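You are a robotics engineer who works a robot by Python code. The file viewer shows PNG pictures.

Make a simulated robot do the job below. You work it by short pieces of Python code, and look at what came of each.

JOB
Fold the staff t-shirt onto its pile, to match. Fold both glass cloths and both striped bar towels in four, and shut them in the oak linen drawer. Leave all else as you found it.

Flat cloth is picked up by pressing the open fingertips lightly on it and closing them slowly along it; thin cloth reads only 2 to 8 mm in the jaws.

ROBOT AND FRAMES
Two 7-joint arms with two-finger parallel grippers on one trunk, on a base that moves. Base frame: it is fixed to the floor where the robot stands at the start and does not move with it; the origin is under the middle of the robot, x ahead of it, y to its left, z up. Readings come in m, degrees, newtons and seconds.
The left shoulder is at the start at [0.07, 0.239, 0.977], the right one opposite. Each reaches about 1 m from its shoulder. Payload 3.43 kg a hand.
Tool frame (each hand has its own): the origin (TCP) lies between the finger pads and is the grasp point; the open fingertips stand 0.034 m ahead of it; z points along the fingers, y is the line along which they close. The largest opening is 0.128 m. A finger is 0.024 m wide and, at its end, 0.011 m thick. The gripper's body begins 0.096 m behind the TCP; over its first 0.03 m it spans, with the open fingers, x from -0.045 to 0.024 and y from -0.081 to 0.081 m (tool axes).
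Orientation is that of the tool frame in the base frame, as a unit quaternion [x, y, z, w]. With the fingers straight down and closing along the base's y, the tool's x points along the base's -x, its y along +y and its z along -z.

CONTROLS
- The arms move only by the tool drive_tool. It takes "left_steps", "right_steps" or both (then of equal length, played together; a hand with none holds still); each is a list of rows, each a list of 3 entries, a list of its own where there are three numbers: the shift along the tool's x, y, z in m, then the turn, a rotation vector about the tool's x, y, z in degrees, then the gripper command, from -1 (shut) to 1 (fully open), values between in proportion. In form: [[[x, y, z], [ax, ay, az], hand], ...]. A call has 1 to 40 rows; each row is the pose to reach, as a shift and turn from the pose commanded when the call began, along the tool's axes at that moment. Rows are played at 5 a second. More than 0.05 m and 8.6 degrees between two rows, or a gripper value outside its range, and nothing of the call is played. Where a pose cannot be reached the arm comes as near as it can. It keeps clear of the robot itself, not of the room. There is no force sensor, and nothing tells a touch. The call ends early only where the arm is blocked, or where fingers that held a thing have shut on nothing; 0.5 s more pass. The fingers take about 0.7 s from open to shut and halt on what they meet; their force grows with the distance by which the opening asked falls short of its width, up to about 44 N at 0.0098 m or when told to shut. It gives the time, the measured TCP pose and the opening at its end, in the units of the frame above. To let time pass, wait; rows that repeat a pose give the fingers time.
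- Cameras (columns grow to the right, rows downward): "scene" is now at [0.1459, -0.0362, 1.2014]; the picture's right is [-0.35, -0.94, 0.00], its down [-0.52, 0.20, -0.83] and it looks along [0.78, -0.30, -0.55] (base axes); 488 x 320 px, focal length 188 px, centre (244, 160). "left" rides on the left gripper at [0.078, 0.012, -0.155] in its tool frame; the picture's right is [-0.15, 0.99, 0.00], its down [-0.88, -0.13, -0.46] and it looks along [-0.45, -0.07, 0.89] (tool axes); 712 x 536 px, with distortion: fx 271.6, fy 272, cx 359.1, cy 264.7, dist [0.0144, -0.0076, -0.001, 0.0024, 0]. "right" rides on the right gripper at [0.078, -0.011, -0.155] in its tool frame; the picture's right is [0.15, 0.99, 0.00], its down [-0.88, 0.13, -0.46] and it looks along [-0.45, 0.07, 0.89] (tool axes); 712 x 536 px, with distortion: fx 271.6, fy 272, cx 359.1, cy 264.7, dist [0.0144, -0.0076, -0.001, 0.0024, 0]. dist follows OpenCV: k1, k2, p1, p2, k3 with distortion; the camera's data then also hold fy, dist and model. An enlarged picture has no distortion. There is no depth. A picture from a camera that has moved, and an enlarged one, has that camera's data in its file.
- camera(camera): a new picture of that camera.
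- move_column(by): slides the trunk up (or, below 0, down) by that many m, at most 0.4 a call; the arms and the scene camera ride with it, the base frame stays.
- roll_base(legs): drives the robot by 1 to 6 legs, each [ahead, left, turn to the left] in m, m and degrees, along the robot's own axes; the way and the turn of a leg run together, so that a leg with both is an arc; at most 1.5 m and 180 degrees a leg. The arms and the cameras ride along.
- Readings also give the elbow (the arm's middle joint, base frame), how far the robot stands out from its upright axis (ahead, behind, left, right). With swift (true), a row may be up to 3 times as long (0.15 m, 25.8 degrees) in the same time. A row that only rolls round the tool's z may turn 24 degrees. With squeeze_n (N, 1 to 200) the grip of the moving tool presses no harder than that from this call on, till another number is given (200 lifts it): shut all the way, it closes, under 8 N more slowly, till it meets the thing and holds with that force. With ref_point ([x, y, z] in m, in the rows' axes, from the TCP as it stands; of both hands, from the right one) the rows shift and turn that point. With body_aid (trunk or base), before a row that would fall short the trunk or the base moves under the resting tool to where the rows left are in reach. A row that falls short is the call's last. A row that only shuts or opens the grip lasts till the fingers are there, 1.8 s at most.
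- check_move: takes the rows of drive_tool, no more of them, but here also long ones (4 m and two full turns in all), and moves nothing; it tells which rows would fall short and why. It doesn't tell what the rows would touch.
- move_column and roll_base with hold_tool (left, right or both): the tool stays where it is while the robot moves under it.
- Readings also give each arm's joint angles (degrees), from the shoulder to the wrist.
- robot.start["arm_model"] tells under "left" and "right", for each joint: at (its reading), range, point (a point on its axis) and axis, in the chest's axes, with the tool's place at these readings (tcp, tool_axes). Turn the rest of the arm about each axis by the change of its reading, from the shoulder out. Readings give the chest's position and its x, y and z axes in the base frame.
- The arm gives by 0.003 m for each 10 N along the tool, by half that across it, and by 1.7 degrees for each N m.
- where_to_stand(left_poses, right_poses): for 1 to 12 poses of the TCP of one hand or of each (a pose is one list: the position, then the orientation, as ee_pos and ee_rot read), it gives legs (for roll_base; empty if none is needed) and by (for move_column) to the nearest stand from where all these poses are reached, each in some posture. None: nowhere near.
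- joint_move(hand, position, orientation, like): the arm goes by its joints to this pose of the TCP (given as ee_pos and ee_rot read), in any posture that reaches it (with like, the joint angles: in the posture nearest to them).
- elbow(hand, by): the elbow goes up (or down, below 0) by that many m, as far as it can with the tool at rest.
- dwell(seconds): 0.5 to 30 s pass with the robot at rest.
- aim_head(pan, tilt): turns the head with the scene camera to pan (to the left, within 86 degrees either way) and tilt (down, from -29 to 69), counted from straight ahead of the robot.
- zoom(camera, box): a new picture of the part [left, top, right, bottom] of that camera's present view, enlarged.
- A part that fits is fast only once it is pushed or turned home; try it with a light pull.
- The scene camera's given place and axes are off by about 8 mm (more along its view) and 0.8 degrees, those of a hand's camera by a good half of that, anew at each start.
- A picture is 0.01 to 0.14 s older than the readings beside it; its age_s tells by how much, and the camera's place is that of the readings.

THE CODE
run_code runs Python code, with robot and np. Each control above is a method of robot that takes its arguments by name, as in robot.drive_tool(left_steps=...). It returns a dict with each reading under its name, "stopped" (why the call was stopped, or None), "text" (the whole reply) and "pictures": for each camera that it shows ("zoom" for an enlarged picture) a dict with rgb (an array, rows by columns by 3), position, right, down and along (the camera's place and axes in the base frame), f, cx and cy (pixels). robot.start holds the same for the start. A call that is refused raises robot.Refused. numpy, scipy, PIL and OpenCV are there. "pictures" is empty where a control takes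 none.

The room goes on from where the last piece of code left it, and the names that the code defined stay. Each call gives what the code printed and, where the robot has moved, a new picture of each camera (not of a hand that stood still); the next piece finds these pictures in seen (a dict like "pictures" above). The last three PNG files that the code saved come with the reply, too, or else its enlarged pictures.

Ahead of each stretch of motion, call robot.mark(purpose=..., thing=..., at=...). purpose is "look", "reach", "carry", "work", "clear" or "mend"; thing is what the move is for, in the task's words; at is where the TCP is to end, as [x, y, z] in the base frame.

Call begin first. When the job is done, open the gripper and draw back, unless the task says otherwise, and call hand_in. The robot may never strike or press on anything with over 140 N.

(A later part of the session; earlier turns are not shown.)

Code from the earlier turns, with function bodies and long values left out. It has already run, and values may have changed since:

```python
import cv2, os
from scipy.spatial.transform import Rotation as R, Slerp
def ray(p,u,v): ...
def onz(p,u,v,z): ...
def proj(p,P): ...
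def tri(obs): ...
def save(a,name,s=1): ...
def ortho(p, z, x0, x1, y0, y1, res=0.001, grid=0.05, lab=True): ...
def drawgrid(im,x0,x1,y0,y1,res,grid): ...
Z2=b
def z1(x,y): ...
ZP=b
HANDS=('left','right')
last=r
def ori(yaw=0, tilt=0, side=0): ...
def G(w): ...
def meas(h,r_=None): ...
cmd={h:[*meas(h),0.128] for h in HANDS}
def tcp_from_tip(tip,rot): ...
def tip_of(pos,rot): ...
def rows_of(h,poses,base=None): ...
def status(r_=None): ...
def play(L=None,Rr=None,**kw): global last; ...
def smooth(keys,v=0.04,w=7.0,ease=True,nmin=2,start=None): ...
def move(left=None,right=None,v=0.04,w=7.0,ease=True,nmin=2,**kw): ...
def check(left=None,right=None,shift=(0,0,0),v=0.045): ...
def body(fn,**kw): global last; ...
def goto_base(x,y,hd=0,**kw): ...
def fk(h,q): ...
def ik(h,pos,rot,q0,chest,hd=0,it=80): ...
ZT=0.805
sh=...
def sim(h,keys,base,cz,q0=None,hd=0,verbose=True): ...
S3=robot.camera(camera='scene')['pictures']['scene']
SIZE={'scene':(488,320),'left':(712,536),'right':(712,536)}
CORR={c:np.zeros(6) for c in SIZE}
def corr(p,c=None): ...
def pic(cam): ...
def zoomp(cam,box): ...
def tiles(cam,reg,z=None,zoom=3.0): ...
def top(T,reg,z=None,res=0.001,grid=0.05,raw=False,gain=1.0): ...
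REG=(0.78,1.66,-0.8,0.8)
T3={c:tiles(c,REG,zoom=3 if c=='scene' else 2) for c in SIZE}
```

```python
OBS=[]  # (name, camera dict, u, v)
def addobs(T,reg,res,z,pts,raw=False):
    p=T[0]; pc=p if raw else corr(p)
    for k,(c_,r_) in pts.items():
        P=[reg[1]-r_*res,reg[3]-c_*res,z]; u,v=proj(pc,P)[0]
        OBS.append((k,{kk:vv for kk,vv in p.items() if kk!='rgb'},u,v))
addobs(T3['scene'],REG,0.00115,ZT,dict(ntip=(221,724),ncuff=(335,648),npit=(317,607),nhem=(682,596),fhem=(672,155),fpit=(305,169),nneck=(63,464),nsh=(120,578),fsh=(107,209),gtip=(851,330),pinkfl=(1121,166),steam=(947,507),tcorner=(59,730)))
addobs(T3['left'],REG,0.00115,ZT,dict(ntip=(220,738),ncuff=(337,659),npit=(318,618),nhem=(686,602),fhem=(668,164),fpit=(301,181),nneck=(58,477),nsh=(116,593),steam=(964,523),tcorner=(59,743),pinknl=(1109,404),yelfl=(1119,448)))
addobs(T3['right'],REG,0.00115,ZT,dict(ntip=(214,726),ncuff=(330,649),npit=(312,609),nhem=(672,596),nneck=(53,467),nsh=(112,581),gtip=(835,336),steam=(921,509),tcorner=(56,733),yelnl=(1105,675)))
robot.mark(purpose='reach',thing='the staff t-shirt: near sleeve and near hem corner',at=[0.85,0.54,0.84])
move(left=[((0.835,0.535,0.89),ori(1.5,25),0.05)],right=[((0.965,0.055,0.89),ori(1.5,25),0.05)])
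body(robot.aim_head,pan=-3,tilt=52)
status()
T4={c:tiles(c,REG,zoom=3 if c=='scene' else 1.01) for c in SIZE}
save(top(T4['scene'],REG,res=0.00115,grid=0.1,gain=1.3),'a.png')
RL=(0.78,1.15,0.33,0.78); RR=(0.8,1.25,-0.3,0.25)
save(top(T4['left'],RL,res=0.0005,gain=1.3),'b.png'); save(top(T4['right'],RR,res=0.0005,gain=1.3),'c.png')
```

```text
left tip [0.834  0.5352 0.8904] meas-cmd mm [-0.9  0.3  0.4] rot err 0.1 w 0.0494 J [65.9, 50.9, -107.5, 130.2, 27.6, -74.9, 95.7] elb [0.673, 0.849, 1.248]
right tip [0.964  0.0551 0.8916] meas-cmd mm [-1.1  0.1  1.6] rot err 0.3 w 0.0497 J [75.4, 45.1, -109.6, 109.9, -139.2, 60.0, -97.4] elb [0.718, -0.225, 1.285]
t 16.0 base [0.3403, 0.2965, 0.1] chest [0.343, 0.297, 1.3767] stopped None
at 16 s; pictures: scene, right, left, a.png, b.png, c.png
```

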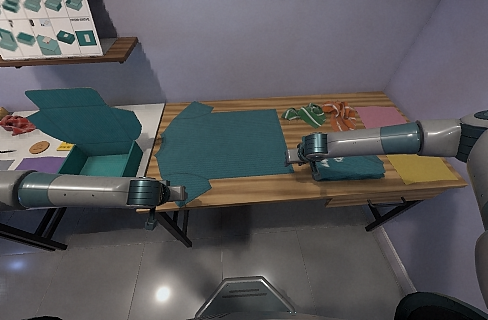

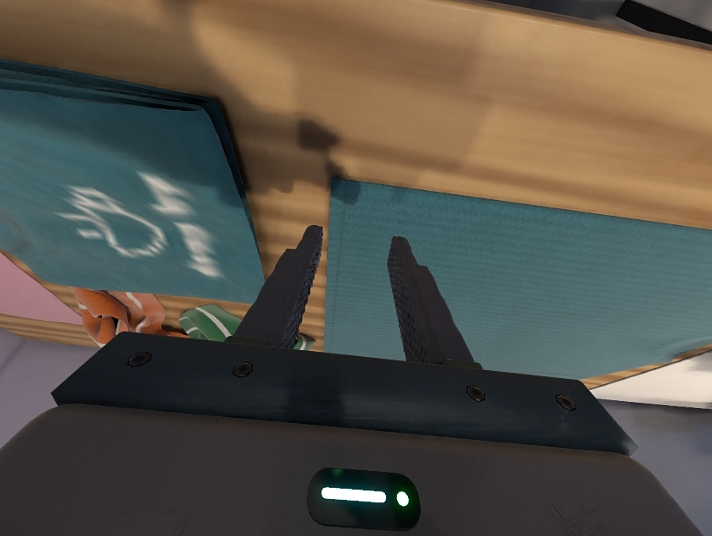

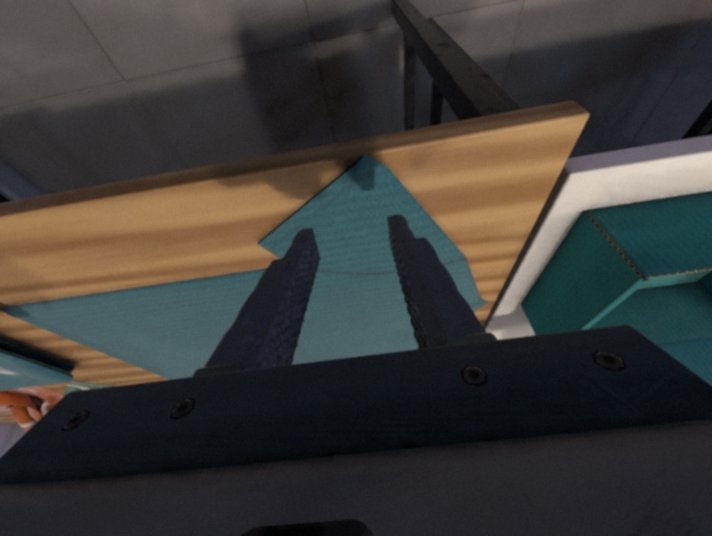

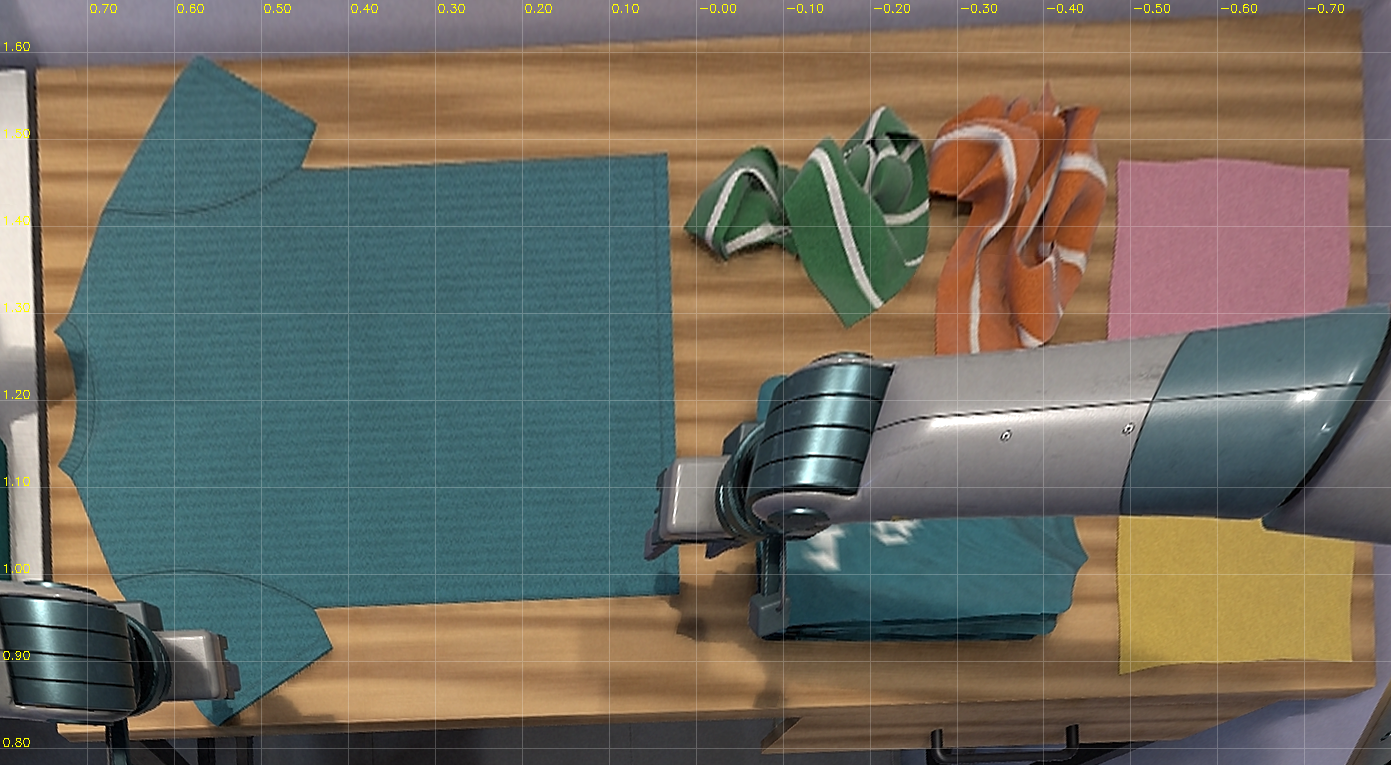

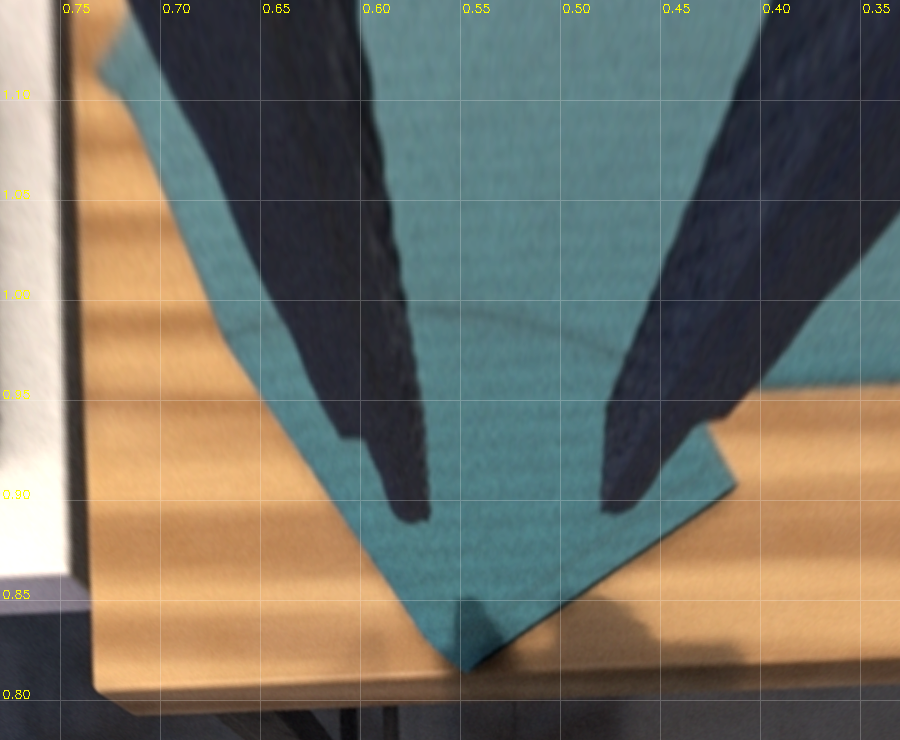

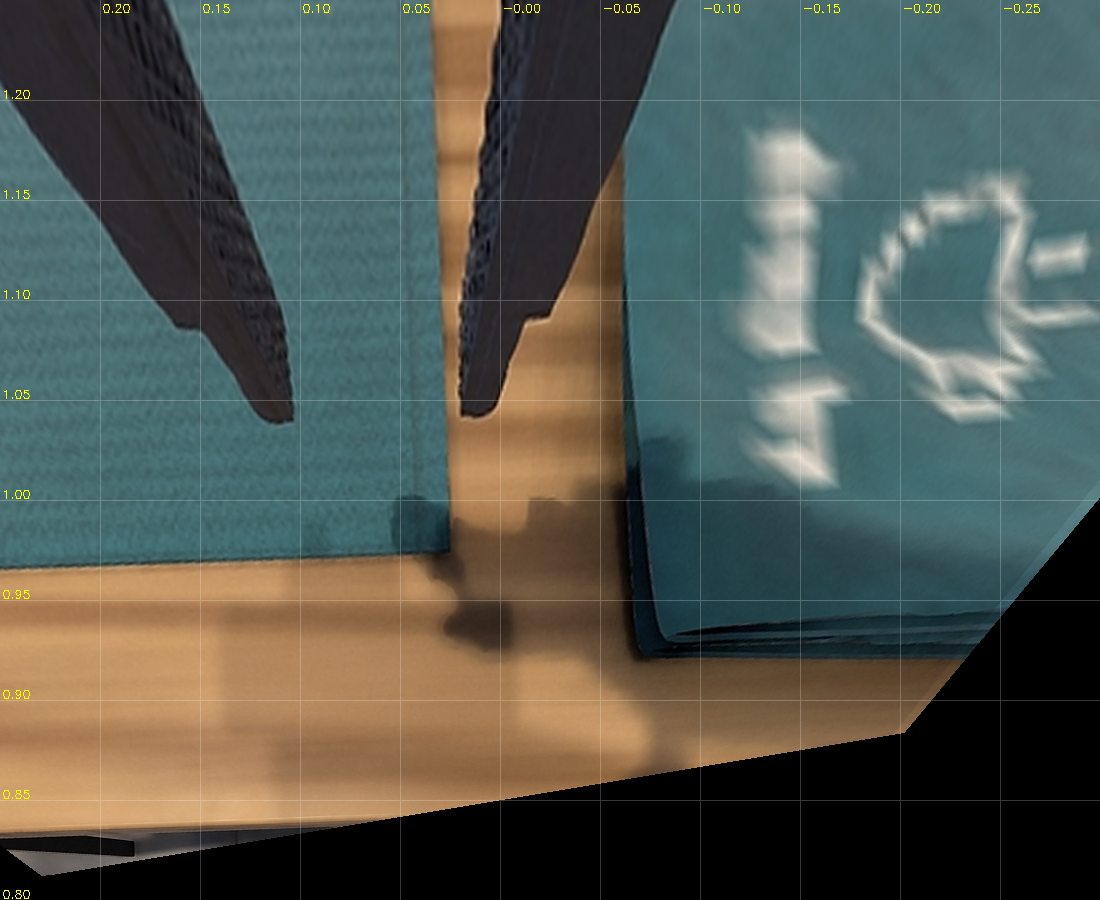

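```python
addobs(T4['scene'],REG,0.00115,ZT,dict(ntip=(220,726),ncuff=(333,648),npit=(315,608),nhem=(679,594),fhem=(667,153),fpit=(301,169),nneck=(59,465),fsh=(104,210),gtip=(848,327),pinkfl=(1119,159),yelnl=(1121,673),tcorner=(57,727)))
addobs(T4['left'],RL,0.0005,ZT,dict(ntip=(467,670),ncuff=(737,485),nneck=(95,74),tcorner=(95,688)))
addobs(T4['right'],RR,0.0005,ZT,dict(nhem=(449,551),steam=(1098,315)))
Z2['cam']='scene'
for k in ('ntip','ncuff','npit','nhem','nneck','fpit'): OBS.append((k,{kk:vv for kk,vv in Z2.items() if kk!='rgb'},sh[k][0]/2.5,sh[k][1]/2.5))
ZP['cam']='scene'
for k,(u,v) in dict(pinkfl=(930,51),pinknl=(1026,332),yelfl=(1086,405),steam=(628,378),gtip=(381,127)).items(): OBS.append((k,{kk:vv for kk,vv in ZP.items() if kk!='rgb'},u/2.5,v/2.5))
FZ={h:zoomp(h,[280,180,440,300]) for h in HANDS}
for h,n_ in zip(HANDS,'ab'):
    im=FZ[h]['rgb'].copy(); im=np.clip(im*1.6,0,255).astype(np.uint8); p,q=meas(h); w=last[h+'_gripper_width']
    for sy in (-1,1):
        for sx,yy in ((1,0),(1,0.011),(-1,0)):
            u,v=proj(FZ[h],p+q.apply([0.012*sx,sy*(w/2+yy),0.034]))[0]; cv2.circle(im,(int(u),int(v)),2,(255,0,0),-1); print(h,sy,sx,yy,round(u,1),round(v,1))
    save(im,n_+'.png')
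```

```text
left -1 1 0 198.6 235.9
left -1 1 0.011 133.7 245.0
left -1 -1 0 226.5 364.5
left 1 1 0 496.3 194.2
left 1 1 0.011 564.0 184.8
left 1 -1 0 509.2 327.0
right -1 1 0 207.8 186.7
right -1 1 0.011 140.3 177.1
right -1 -1 0 194.8 319.5
right 1 1 0 506.5 229.1
right 1 1 0.011 571.3 238.3
right 1 -1 0 478.4 357.6
at 16 s; pictures: a.png, b.png
```

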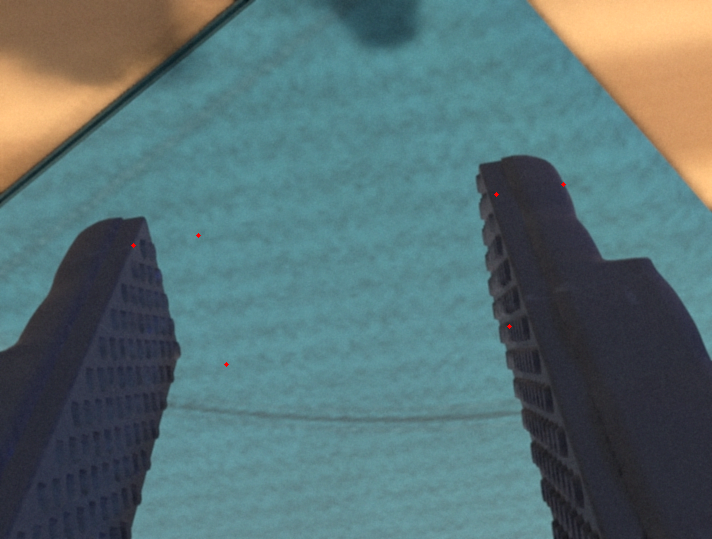

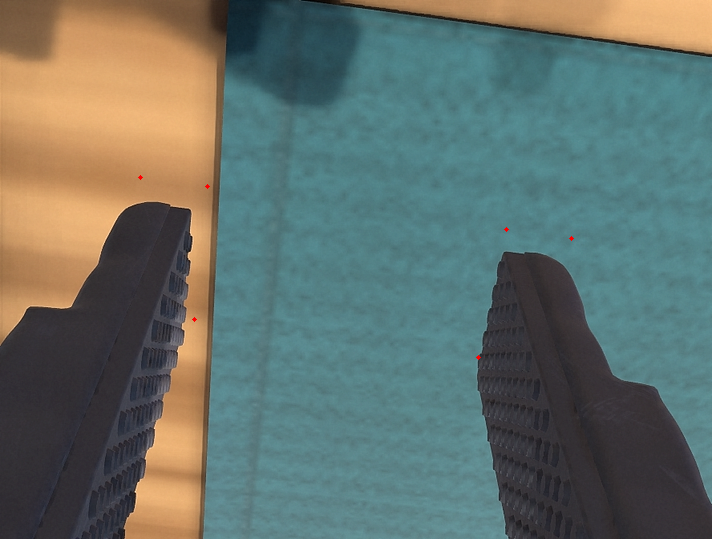

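```python
from scipy.optimize import least_squares
FOBS=[]
for h,pts in (('left',[(145,218),(481,165)]),('right',[(190,208),(504,252)])):
    p,q=meas(h)
    for sy,(u,v) in zip((-1,1),pts): FOBS.append((h,{k:v_ for k,v_ in FZ[h].items() if k!='rgb'},p,q,sy,last[h+'_gripper_width'],u,v))
KNOWN={}
def bundle(show=True):
    names=sorted({o[0] for o in OBS}); names=[n for n in names if sum(o[0]==n for o in OBS)>1]
    X0=np.array([tri([(corr(o[1]),o[2],o[3]) for o in OBS if o[0]==n])[0] for n in names])
    cams=list(SIZE)
    def res(x,det=False):
        C={c:x[6*i:6*i+6] for i,c in enumerate(cams)}; fg=x[18:21]; X=x[21:].reshape(-1,3); out=[];d=[]
        for n,p,u,v in OBS:
            if n not in names: continue
            P=X[names.index(n)]; pc=corr(p,C[p['cam']]); dist=np.linalg.norm(P-pc['position'])
            e=(proj(pc,P)[0]-[u,v])/p['f']*dist; sg=0.0008+0.0012*dist; out+=list(e/sg); d.append((n,p['cam'],np.round(e*1000,1)))
        for h,p,pos,q,sy,w,u,v in FOBS:
            e=(proj(corr(p,C[h]),pos+q.apply([fg[0],sy*(w/2+fg[1]),fg[2]]))[0]-[u,v])/p['f']*0.2; out+=list(e/0.0004); d.append(('finger',h,np.round(e*1000,1)))
        for c in cams:
            k=1 if c=='scene' else 0.6
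            out+=list(C[c][:3]/np.radians(0.55*k))+list(C[c][3:]/(np.array([0.005,0.005,0.009])*k))
        out+=[(fg[0]-0.011)/0.0015,(fg[1]-0.001)/0.001,(fg[2]-0.0335)/0.001]
        fl=[X[names.index(n)][2] for n in ('ntip','ncuff','npit','nhem','fhem','fpit','nneck','nsh','fsh','pinkfl','pinknl','yelfl','yelnl') if n in names]
        out+=list((np.array(fl)-np.mean(fl))/0.002)
        if 'z' in KNOWN: out.append((np.mean(fl)-KNOWN['z'])/0.0007)
        return d if det else np.array(out)
    x0=np.r_[np.concatenate([CORR[c] for c in cams]),0.011,0.001,0.0335,X0.ravel()]
    s=least_squares(res,x0,loss='soft_l1',x_scale=0.003)
    for i,c in enumerate(cams): CORR[c]=s.x[6*i:6*i+6]; print(c,np.round(np.degrees(CORR[c][:3]),2),np.round(CORR[c][3:]*1000,1))
    print('finger',s.x[18:21],'cost',s.cost)
    X=dict(zip(names,s.x[21:].reshape(-1,3)))
    if show:
        for n in names: print(n,X[n])
        print([d for d in res(s.x,True) if np.abs(d[2]).max()>2.5])
    return X
PT=bundle()
```

```text
scene [-0.27 -0.39  0.34] [2.7 0.  8. ]
left [-0.14  0.18  0.72] [ 4.4  2.3 14.8]
right [ 0.01 -0.24  0.24] [ 2.2 -2.4  0.2]
finger [0.0109 0.0012 0.0335] cost 19.14719587194299
fhem [1.4689 0.0401 0.804 ]
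fpit [1.4569 0.4549 0.8039]
fsh [1.4128 0.6814 0.8038]
gtip [ 1.271  -0.1633  0.8043]
ncuff [0.9138 0.42   0.8033]
nhem [0.9725 0.0262 0.8039]
nneck [1.1234 0.7338 0.8041]
npit [0.9602 0.4408 0.8027]
nsh [0.992  0.6681 0.8043]
ntip [0.8257 0.5516 0.8045]
pinkfl [ 1.4549 -0.4655  0.8045]
pinknl [ 1.1903 -0.4483  0.8036]
steam [ 1.0502 -0.2509  0.8345]
tcorner [0.8212 0.7375 0.801 ]
yelfl [ 1.1412 -0.46    0.8029]
yelnl [ 0.8797 -0.4716  0.8036]
[('tcorner', 'scene', array([-0.2,  5.3])), ('fpit', 'scene', array([-4. ,  1.8]))]
at 16 s; pictures: none, as the robot has not moved
```

```python
ZT=0.804
RP=(0.86,1.28,-0.47,0.0)
save(top(T3['left'],RP,z=0.83,res=0.0005,gain=1.3),'a.png'); save(top(T3['right'],RP,z=0.83,res=0.0005,gain=1.3),'b.png')
z_=zoomp('right',[0,40,280,250]); save(np.clip(z_['rgb']*1.6,0,255),'c.png',1.5)
```

```text
at 16 s; pictures: a.png, b.png, c.png
```

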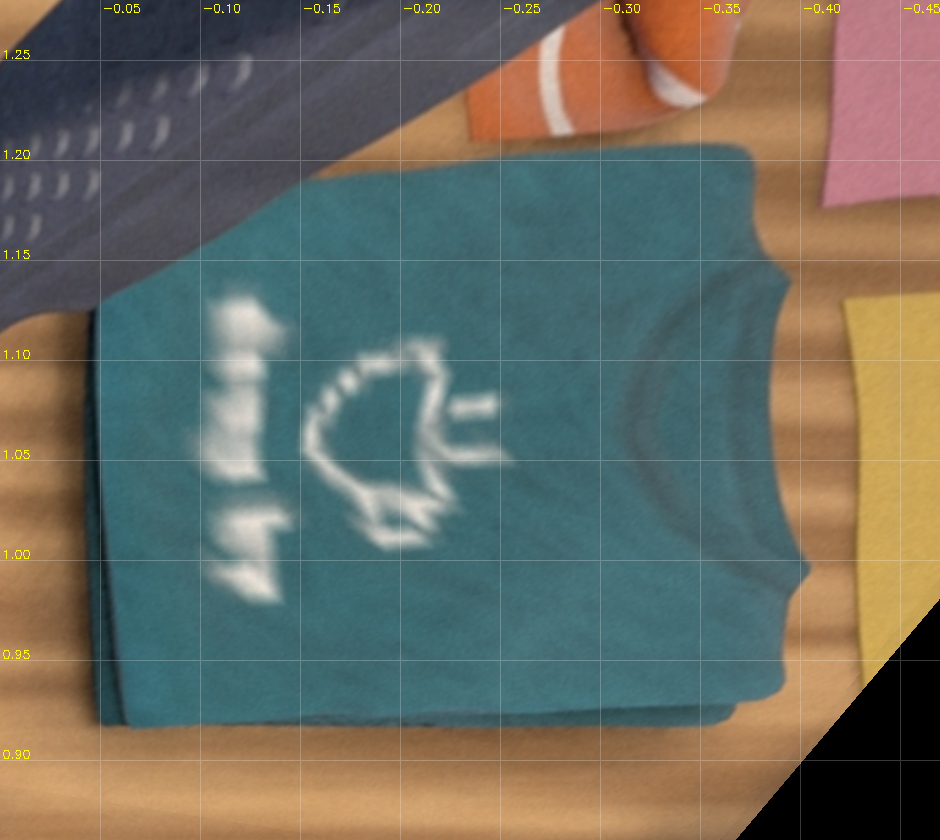

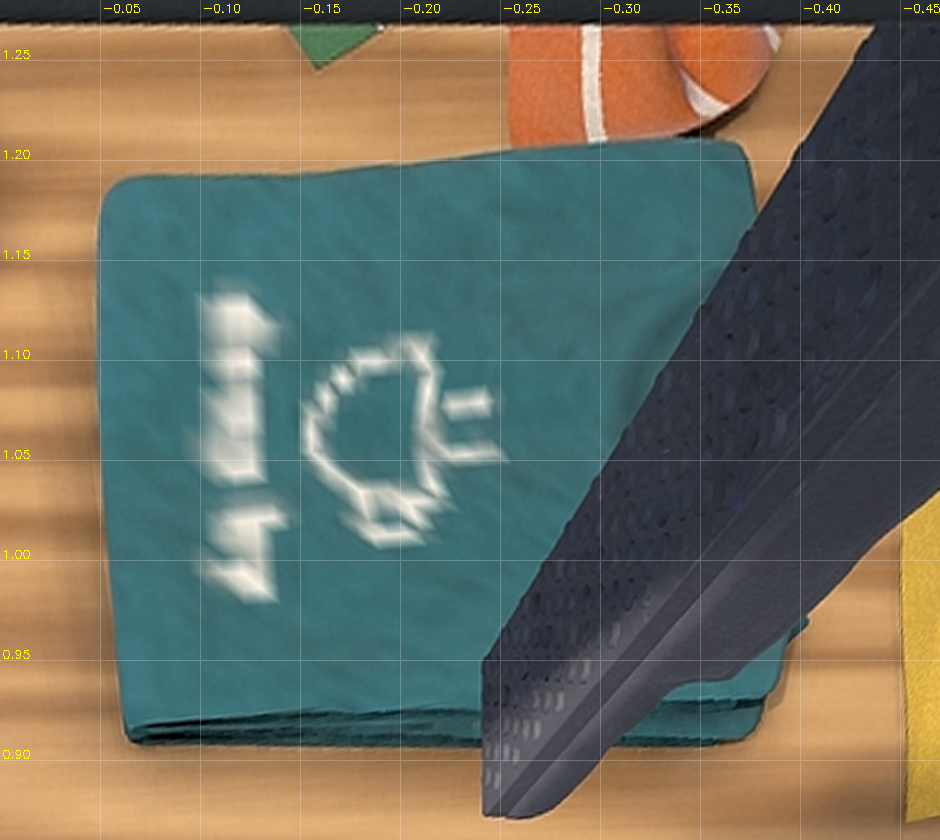

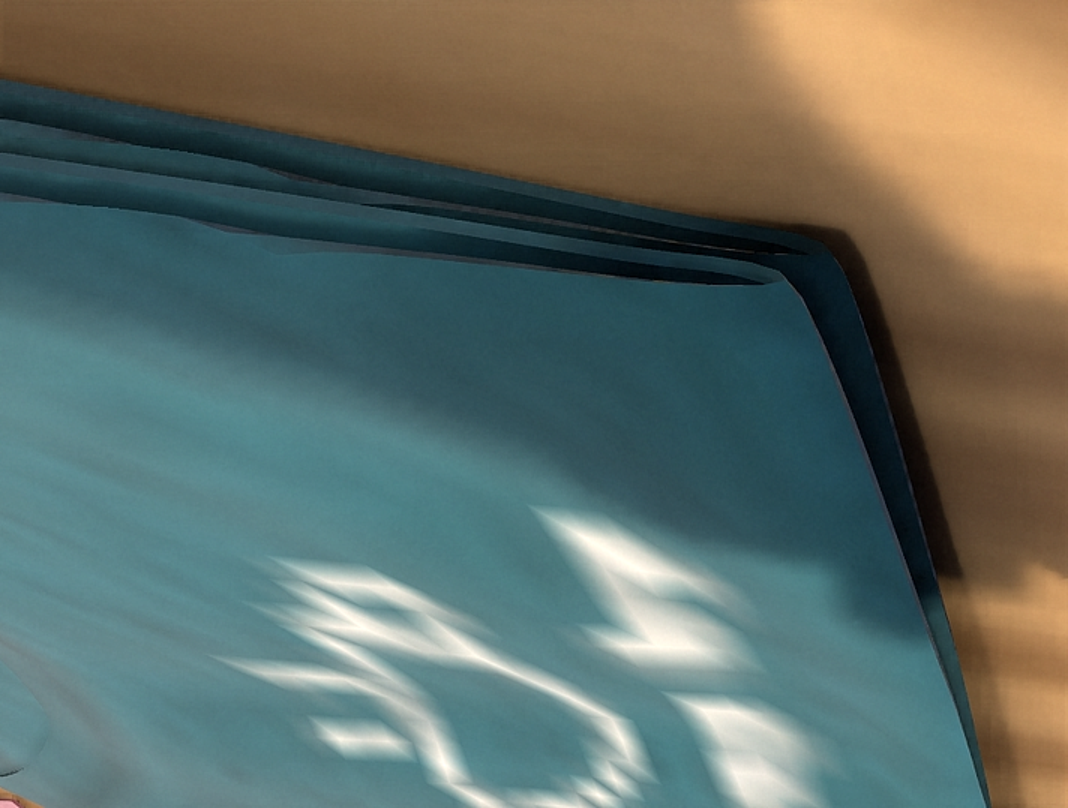

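```python
def low(rot,c):
    """tip centre for which the lowest fingertip edge is at c"""
    tx=rot.apply([1,0,0]); s=-np.sign(tx[2])*min(1,abs(tx[2])/0.08)
    return np.array(c,float)-0.0105*s*tx
oL=ori(1.7,25); oR=ori(1.7,25)
cL=np.array([0.858,0.539,0.8]); cR=np.array([0.9835,0.062,0.8])
up=lambda z:np.array([0,0,z])
move(left=[(low(oL,cL+up(0.010)),oL,0.045)],right=[(low(oR,cR+up(0.010)),oR,0.045)],v=0.03)
status()
move(left=[(low(oL,cL-up(0.001)),oL,0.045)],right=[(low(oR,cR-up(0.001)),oR,0.045)],v=0.005,ease=False,nmin=3)
status()
def fing(n=('a','b'),box=[250,150,470,315],g=1.5):
    for h,n_ in zip(HANDS,n):
        if n_: save(np.clip(zoomp(h,box)['rgb']*float(g),0,255),n_+'.png')
fing()
```

```text
left tip [0.8666 0.5401 0.8154] meas-cmd mm [-0.8  0.8  0.9] rot err 0.2 w 0.0463 J [61.2, 47.1, -108.9, 116.5, 23.9, -65.4, 94.4] elb [0.679, 0.829, 1.218]
right tip [0.9921 0.0626 0.8161] meas-cmd mm [-0.8  0.3  1.6] rot err 0.1 w 0.0468 J [69.9, 39.0, -111.3, 96.3, -141.5, 51.8, -98.5] elb [0.734, -0.189, 1.246]
t 17.5 base [0.3403, 0.2965, 0.1] chest [0.3433, 0.2972, 1.378] stopped None
left tip [0.8668 0.5393 0.8073] meas-cmd mm [-0.6  0.1  3.8] rot err 0.3 w 0.0454 J [60.2, 46.7, -108.7, 115.2, 23.1, -64.5, 94.5] elb [0.678, 0.827, 1.212]
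right tip [0.9922 0.0629 0.8071] meas-cmd mm [-0.7  0.6  3.6] rot err 0.2 w 0.0456 J [68.9, 38.4, -111.3, 94.9, -142.2, 51.1, -98.4] elb [0.734, -0.185, 1.24]
t 18.6 base [0.3403, 0.2966, 0.1] chest [0.3419, 0.2972, 1.3782] stopped None
at 19 s; pictures: scene, right, left, a.png, b.png
```

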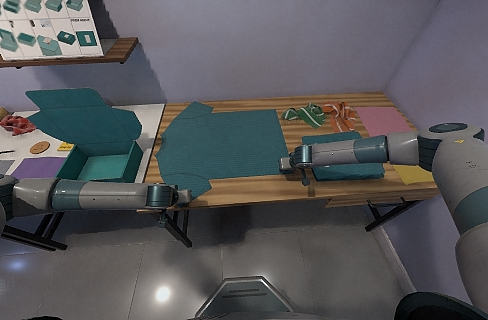

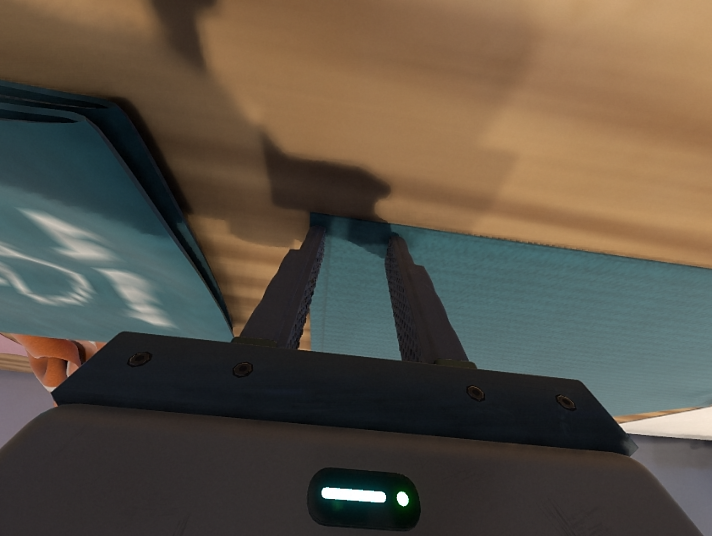

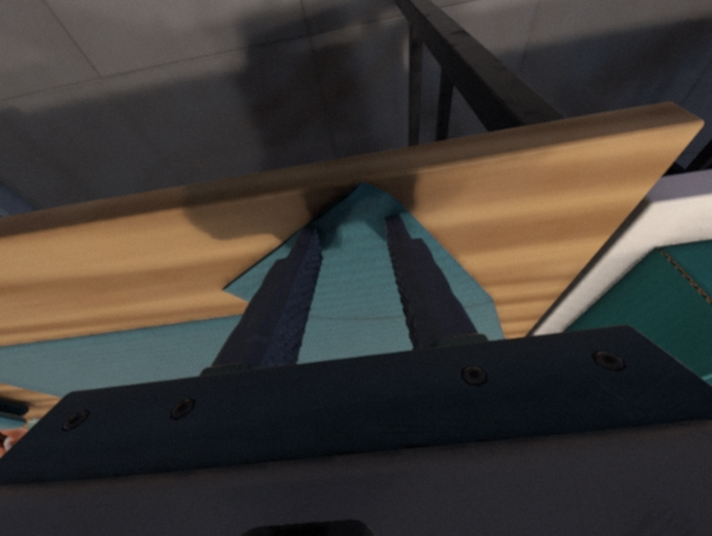

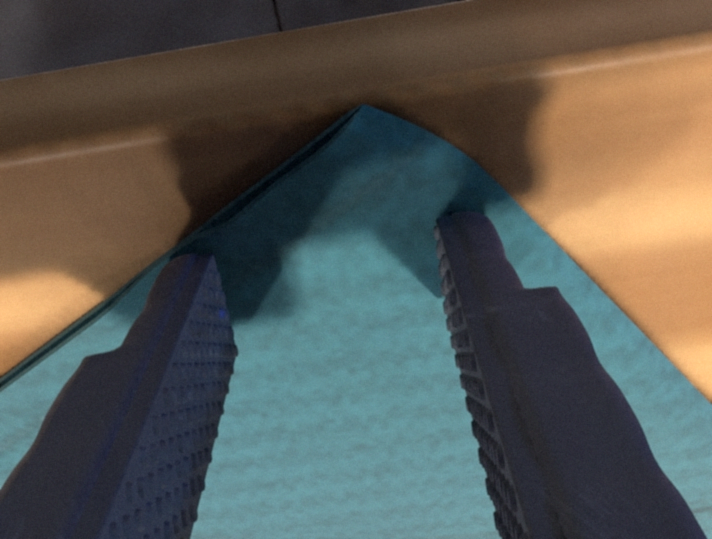

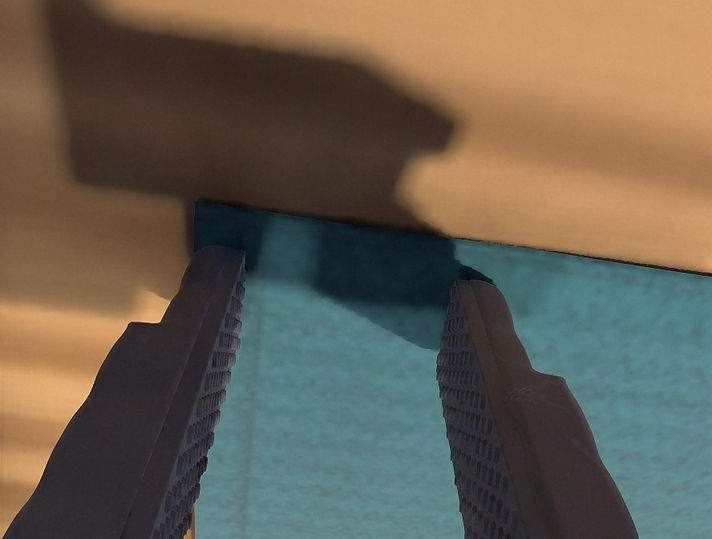

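```python
def pinch(spec,n=8,end=0.0,hold=2,**kw):
    """spec: {hand: shift of the TCP (base axes) while the jaws close}"""
    P={}
    for h,s in spec.items():
        p,q,w=cmd[h]; P[h]=[(p+np.array(s)*(i+1)/n,q,w+(end-w)*(i+1)/n) for i in range(n)]; P[h]+=[P[h][-1]]*hold
    return play(P.get('left'),P.get('right'),**kw)
def tip(h): return tip_of(*cmd[h][:2])
robot.mark(purpose='work',thing='the staff t-shirt: pinch the near sleeve and hem corner',at=[0.853,0.539,0.85])
pinch({'left':(0,0,0),'right':(-0.0006,0.019,0)})
status()
move(left=[(tip('left')+[-0.005,0,0.025],oL,0)],right=[(tip('right')+[-0.005,0,0.025],oR,0)],v=0.015)
status(); fing()
```

```text
left tip [0.8671 0.5387 0.8074] meas-cmd mm [-0.6 -0.4  3.8] rot err 0.6 w 0.0032 J [59.9, 46.8, -108.4, 115.4, 22.6, -64.7, 94.9] elb [0.677, 0.827, 1.211]
right tip [0.9919 0.081  0.8072] meas-cmd mm [-0.7 -0.3  3.6] rot err 0.5 w 0.0035 J [68.4, 36.6, -110.7, 95.2, -143.3, 53.1, -96.6] elb [0.74, -0.174, 1.234]
t 20.7 base [0.3403, 0.2965, 0.1] chest [0.3422, 0.2969, 1.378] stopped None
left tip [0.862  0.54   0.8294] meas-cmd mm [-0.5  0.7  0.9] rot err 0.2 w 0.0032 J [61.2, 48.2, -107.6, 119.0, 24.2, -67.2, 94.2] elb [0.674, 0.835, 1.221]
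right tip [0.9868 0.0818 0.8308] meas-cmd mm [-0.7  0.5  2.2] rot err 0.3 w 0.0035 J [70.3, 38.2, -110.3, 99.3, -142.2, 55.3, -96.6] elb [0.738, -0.184, 1.248]
t 21.9 base [0.3403, 0.2966, 0.1] chest [0.3433, 0.2973, 1.378] stopped None
at 22 s; pictures: scene, right, left, a.png, b.png
```

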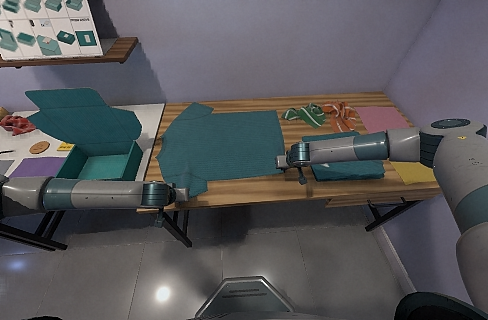

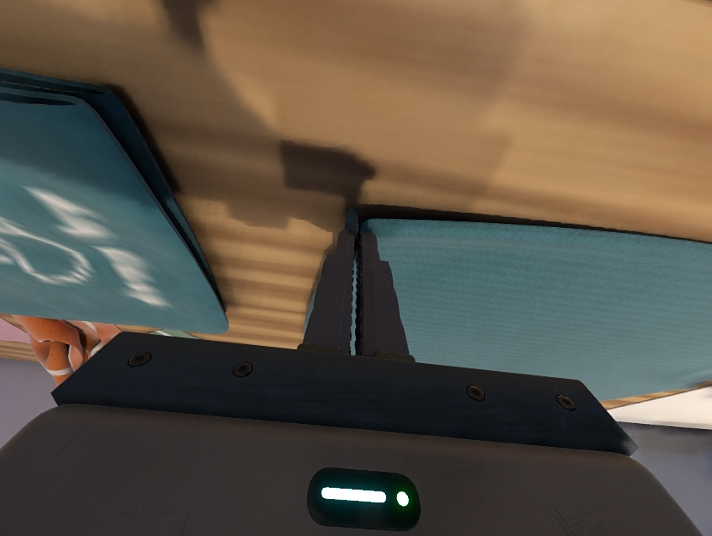

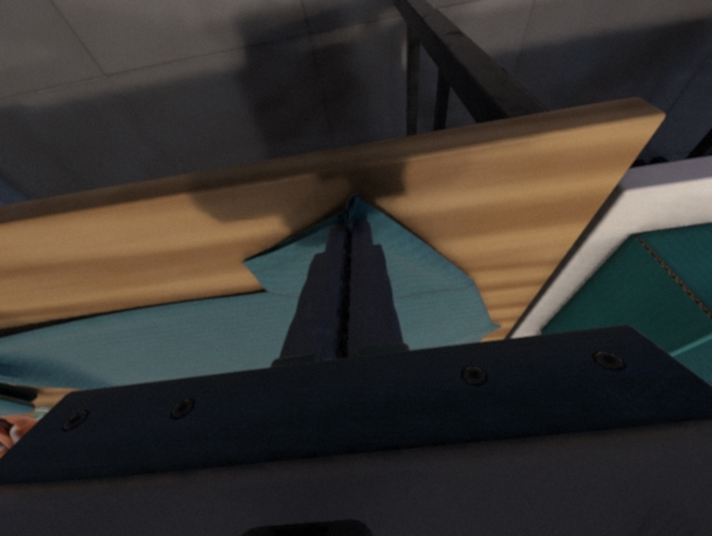

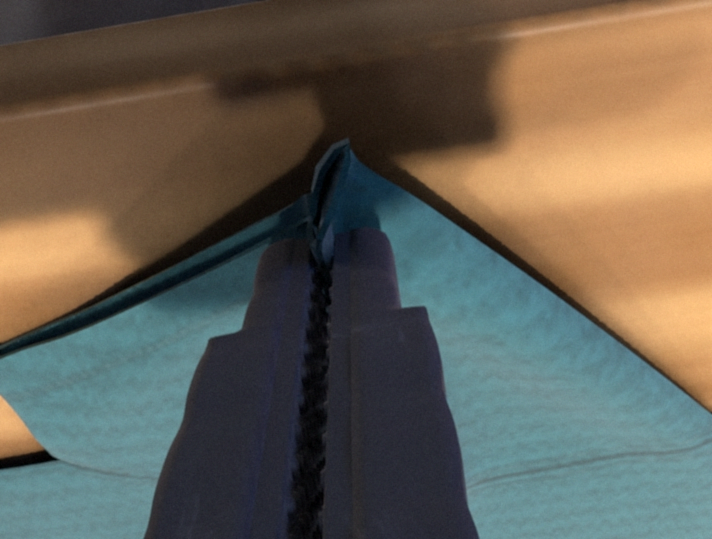

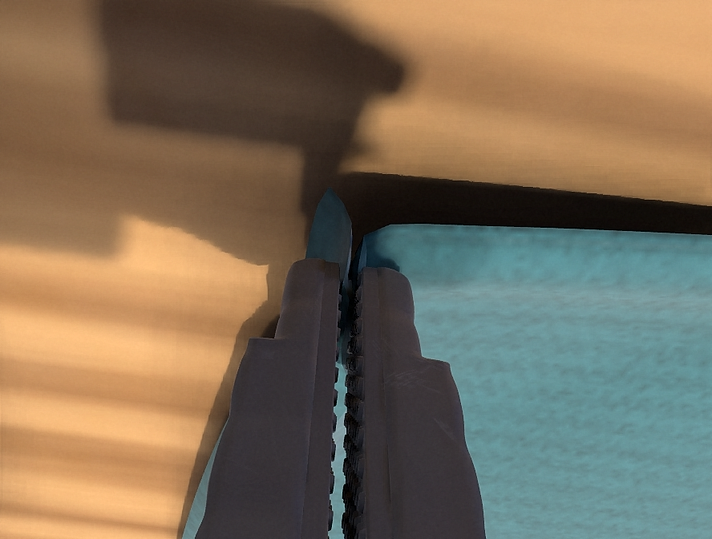

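```python
status()
d=np.array([-0.160,-0.005,0.0])
print(check(left=[(tip('left')+d,oL,0)],right=[(tip('right')+d,oR,0)]))
robot.mark(purpose='work',thing='the staff t-shirt: draw it in line with the pile',at=[float(x) for x in cmd['left'][0]+d])
move(left=[(tip('left')+d,oL,0)],right=[(tip('right')+d,oR,0)],v=0.02)
status()
RS=(0.62,1.62,-0.45,0.8)
T5=tiles('scene',RS); save(top(T5,RS,res=0.001,grid=0.05,gain=1.4),'a.png')
```

```text
left tip [0.862  0.54   0.8294] meas-cmd mm [-0.5  0.7  0.9] rot err 0.2 w 0.0032 J [61.2, 48.2, -107.6, 119.0, 24.2, -67.2, 94.2] elb [0.674, 0.835, 1.221]
right tip [0.9868 0.0818 0.8308] meas-cmd mm [-0.7  0.5  2.2] rot err 0.3 w 0.0035 J [70.3, 38.2, -110.3, 99.3, -142.2, 55.3, -96.6] elb [0.738, -0.184, 1.248]
t 21.9 base [0.3403, 0.2966, 0.1] chest [0.3433, 0.2973, 1.378] stopped None
every row is in reach
every row is in reach
left tip [0.702  0.5347 0.829 ] meas-cmd mm [-0.5  0.4  0.5] rot err 0.2 w 0.0032 J [49.0, 51.4, -113.4, 137.1, 5.0, -82.8, 105.5] elb [0.62, 0.852, 1.177]
right tip [0.8262 0.076  0.8302] meas-cmd mm [-1.3 -0.3  1.6] rot err 0.3 w 0.0035 J [62.4, 46.4, -112.9, 123.7, -159.8, 69.9, -82.1] elb [0.682, -0.232, 1.22]
t 24.5 base [0.3403, 0.2965, 0.1] chest [0.342, 0.2971, 1.3776] stopped None
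at 25 s; pictures: scene, right, left, a.png
```

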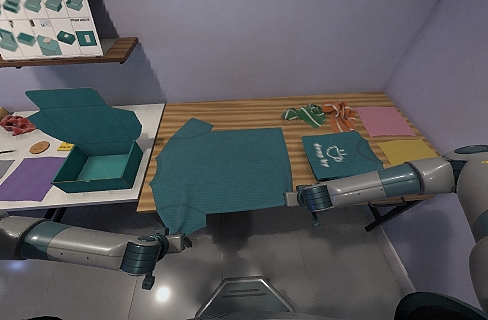

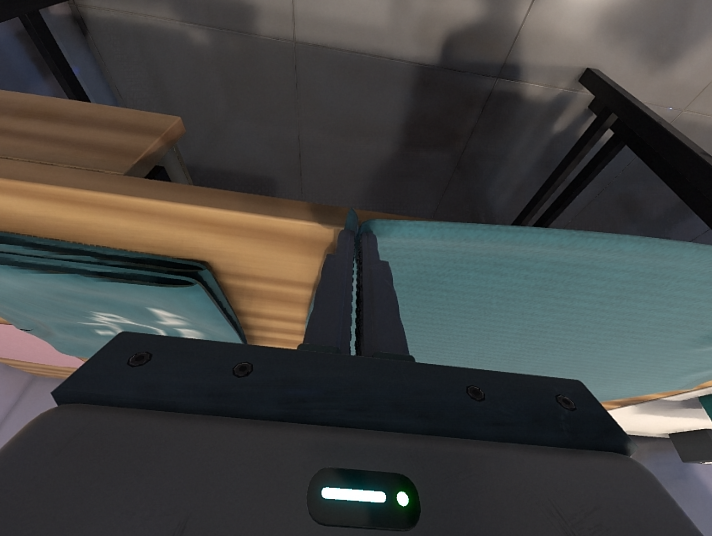

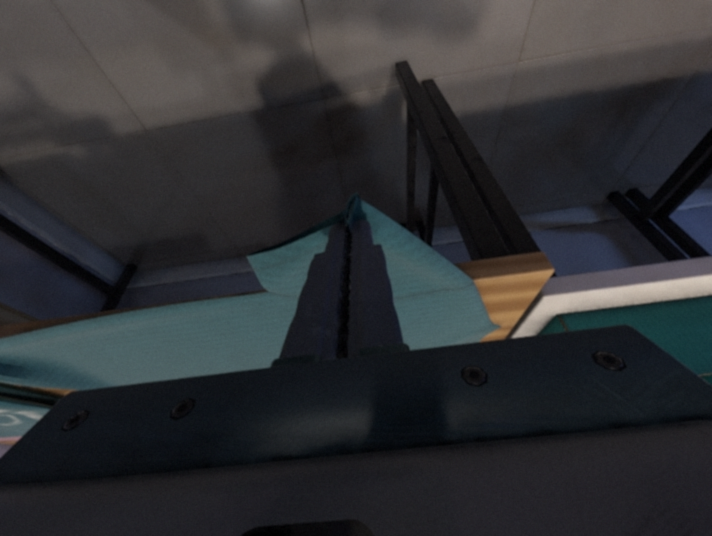

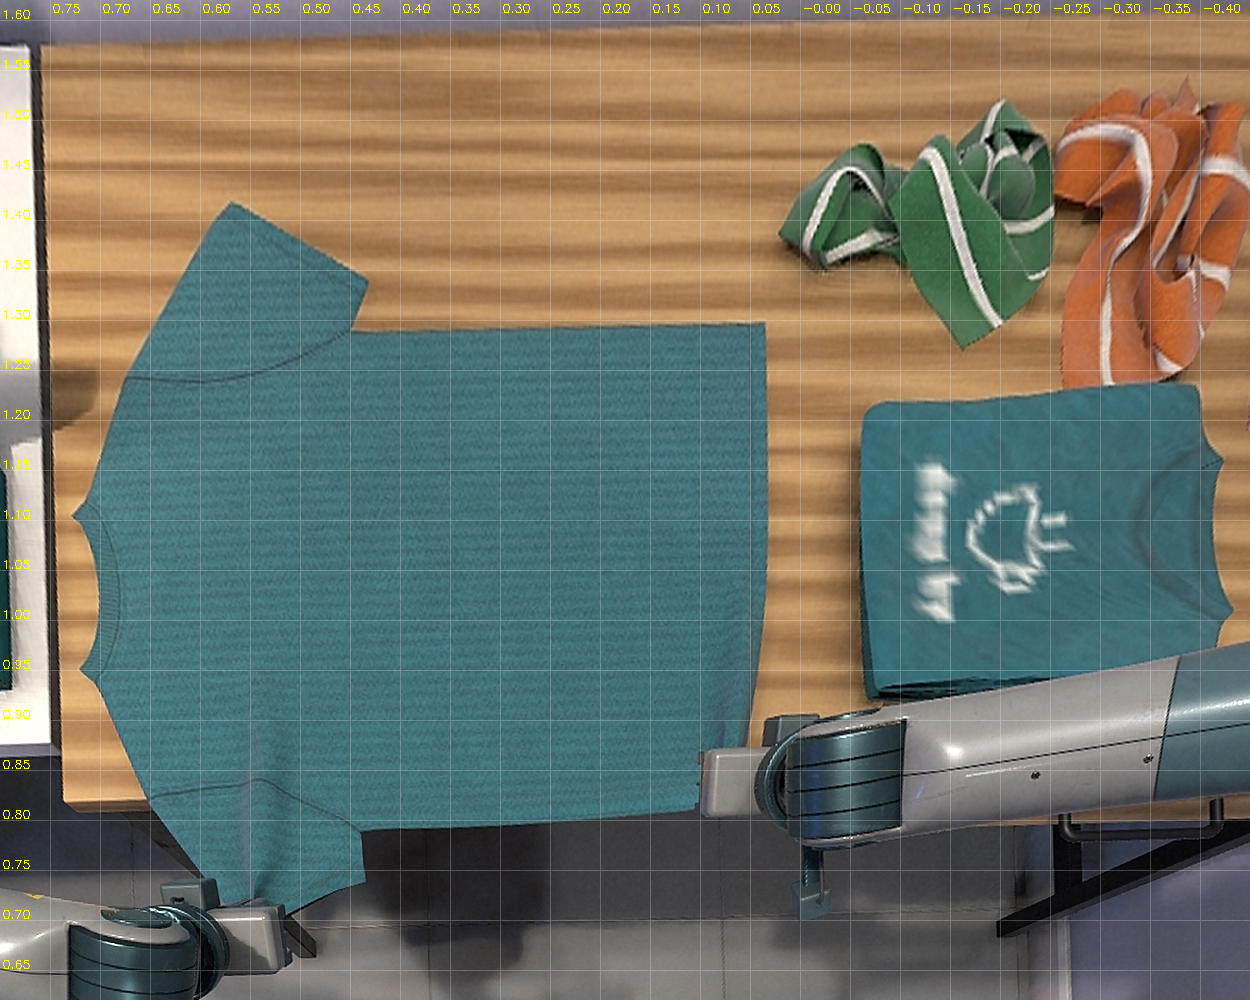

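```python
def pp(c,rot,off=(0.006,0,-0.002)):
    """tip centre that puts the pinch point (tool offset from the tip centre) at c"""
    return np.array(c,float)-rot.apply(off)
def arc(fx,y0,y1,d,h,ths,tilts,yaw=1.7,sgn=1,z0=0.812,off=(0.006,0,-0.002)):
    out=[]
    for th,t in zip(ths,tilts):
        q=ori(yaw,t); a_=np.radians(th)
        out.append((pp([fx-sgn*d*np.cos(a_),y0+(y1-y0)*(1-np.cos(a_))/2,z0+h*np.sin(a_)],q,off),q,0))
    return out
ths=[30,55,80,100,118]; tl=[20,12,2,-8,-16]
KL=arc(0.8935,0.534,0.546,0.196,0.16,ths,tl); KR=arc(0.907,0.076,0.082,0.088,0.07,ths,tl)
check(left=KL,right=KR)
robot.mark(purpose='work',thing='the staff t-shirt: fold the near side in',at=[1.12,0.546,0.85])
move(left=KL,right=KR,v=0.03)
status()
goto_base(0.62,0.30,0,hold_tool='both')
status()
save(np.clip(zoomp('scene',[130,90,370,250])['rgb']*1.4,0,255),'a.png',2)
```

```text
every row is in reach
left tip [0.9894 0.5434 0.9518] meas-cmd mm [-1.5  0.4  2.1] rot err 0.3 w 0.0032 J [79.5, 30.8, -97.1, 69.2, 95.8, -87.0, 39.7] elb [0.786, 0.727, 1.304]
right tip [0.952  0.0813 0.8727] meas-cmd mm [-1.7  0.7  2.5] rot err 0.3 w 0.0034 J [76.3, 28.2, -105.3, 72.3, -84.3, 76.9, -138.3] elb [0.787, -0.118, 1.277]
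t 28.1 base [0.3403, 0.2965, 0.1] chest [0.3446, 0.297, 1.3782] stopped None
left tip [0.985  0.5456 0.9517] meas-cmd mm [-1.5  0.4  2.1] rot err 0.3 w 0.0032 J [74.9, 52.7, -101.5, 127.2, 84.0, -80.4, 76.4] elb [0.959, 0.861, 1.299]
right tip [0.95   0.0824 0.8729] meas-cmd mm [-1.7  0.7  2.5] rot err 0.3 w 0.0034 J [73.2, 45.2, -114.9, 125.4, -106.1, 70.2, -98.4] elb [0.99, -0.2219, 1.273]
t 34.3 base [0.6154, 0.3039, 0.2] chest [0.6193, 0.3005, 1.3786] stopped None
at 35 s; pictures: scene, right, left, a.png
```

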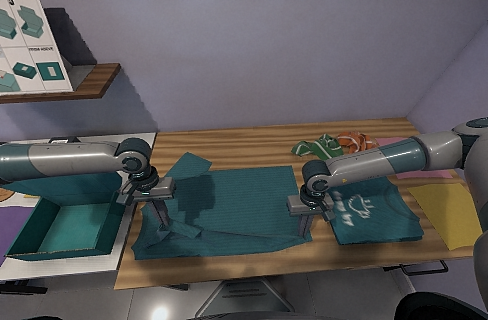

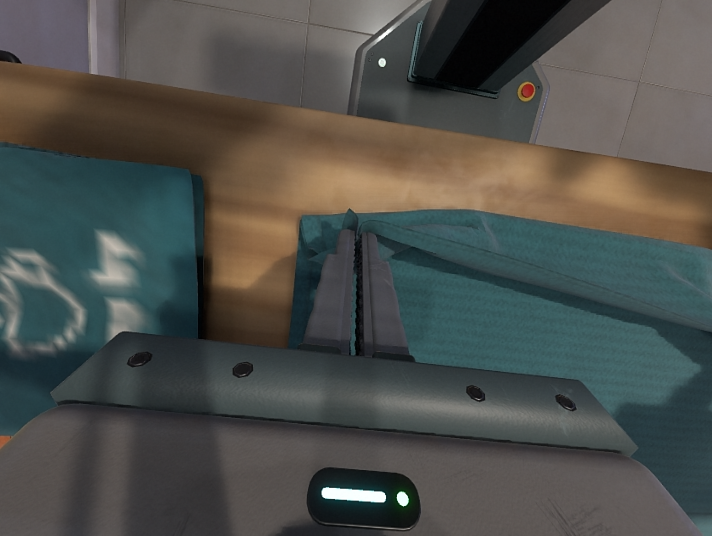

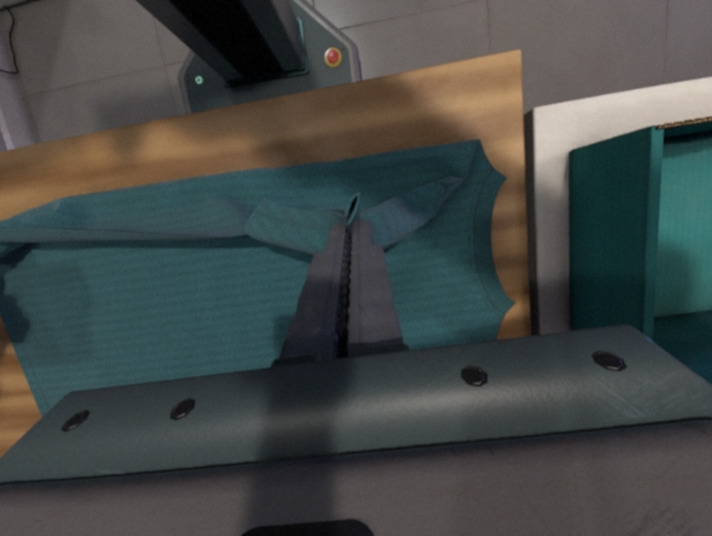

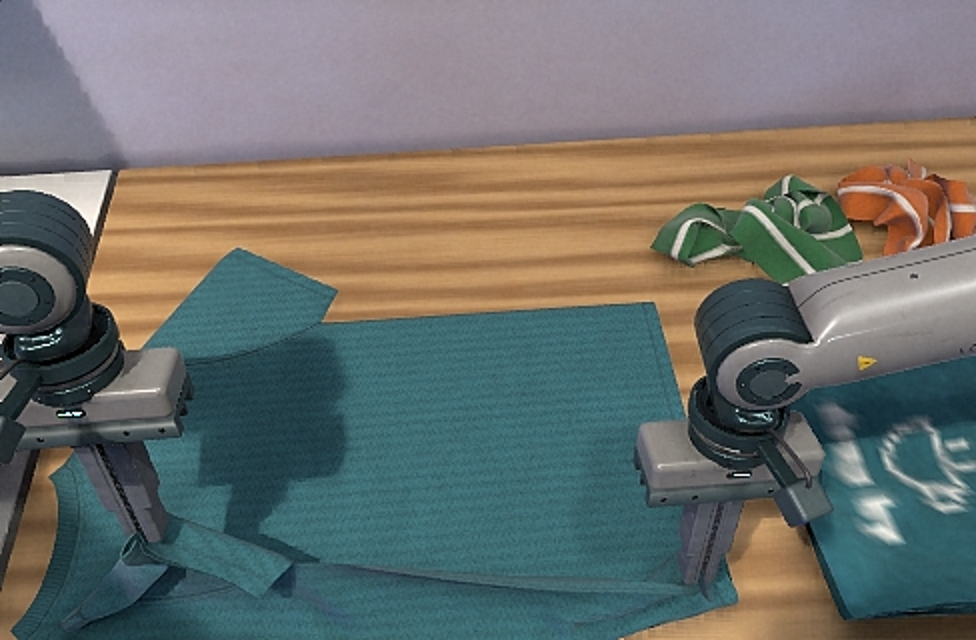

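```python
RS=(0.8,1.5,-0.15,0.8)
T6=tiles('scene',RS,zoom=2.5); save(top(T6,RS,res=0.0008,grid=0.05,gain=1.6),'a.png')
fing(('b','c'),box=[200,130,520,370],g=1.8)
ths=[135,152,168,180]; tl=[-25,-34,-41,-45]
KL=arc(0.8935,0.534,0.546,0.2,0.16,ths,tl,z0=0.825); KR=arc(0.907,0.076,0.082,0.09,0.065,ths,tl,z0=0.822)
check(left=KL,right=KR)
_=sim('left',[k[:2] for k in KL],(0.6154,0.304),1.378); _=sim('right',[k[:2] for k in KR],(0.6154,0.304),1.378)
```

```text
every row is in reach
left [1.04  0.544 0.934] err 0.000 [  75.   46. -101.  108.   96.  -83.   63.] elb [1.   0.83 1.29]
left [1.074 0.545 0.895] err 0.000 [  72.   38. -102.   89.  103.  -87.   50.] elb [1.02 0.78 1.26]
left [1.092 0.546 0.853] err 0.000 [  68.   31. -104.   70.  107.  -91.   39.] elb [1.04 0.73 1.23]
left [1.096 0.546 0.819] err 0.000 [  64.   25. -104.   58.  109.  -94.   32.] elb [1.05 0.7  1.2 ]
right [0.975 0.081 0.864] err 0.000 [  73.   42. -113.  113.  -92.   72. -112.] elb [ 1.01 -0.2   1.27]
right [0.99  0.082 0.848] err 0.000 [  70.   38. -112.  100.  -81.   76. -123.] elb [ 1.02 -0.18  1.25]
right [0.998 0.082 0.83 ] err 0.000 [  67.   34. -111.   88.  -75.   81. -131.] elb [ 1.03 -0.15  1.23]
right [1.    0.082 0.816] err 0.000 [  65.   31. -110.   81.  -72.   84. -135.] elb [ 1.03 -0.13  1.21]
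at 35 s; pictures: scene, a.png, b.png, c.png
```

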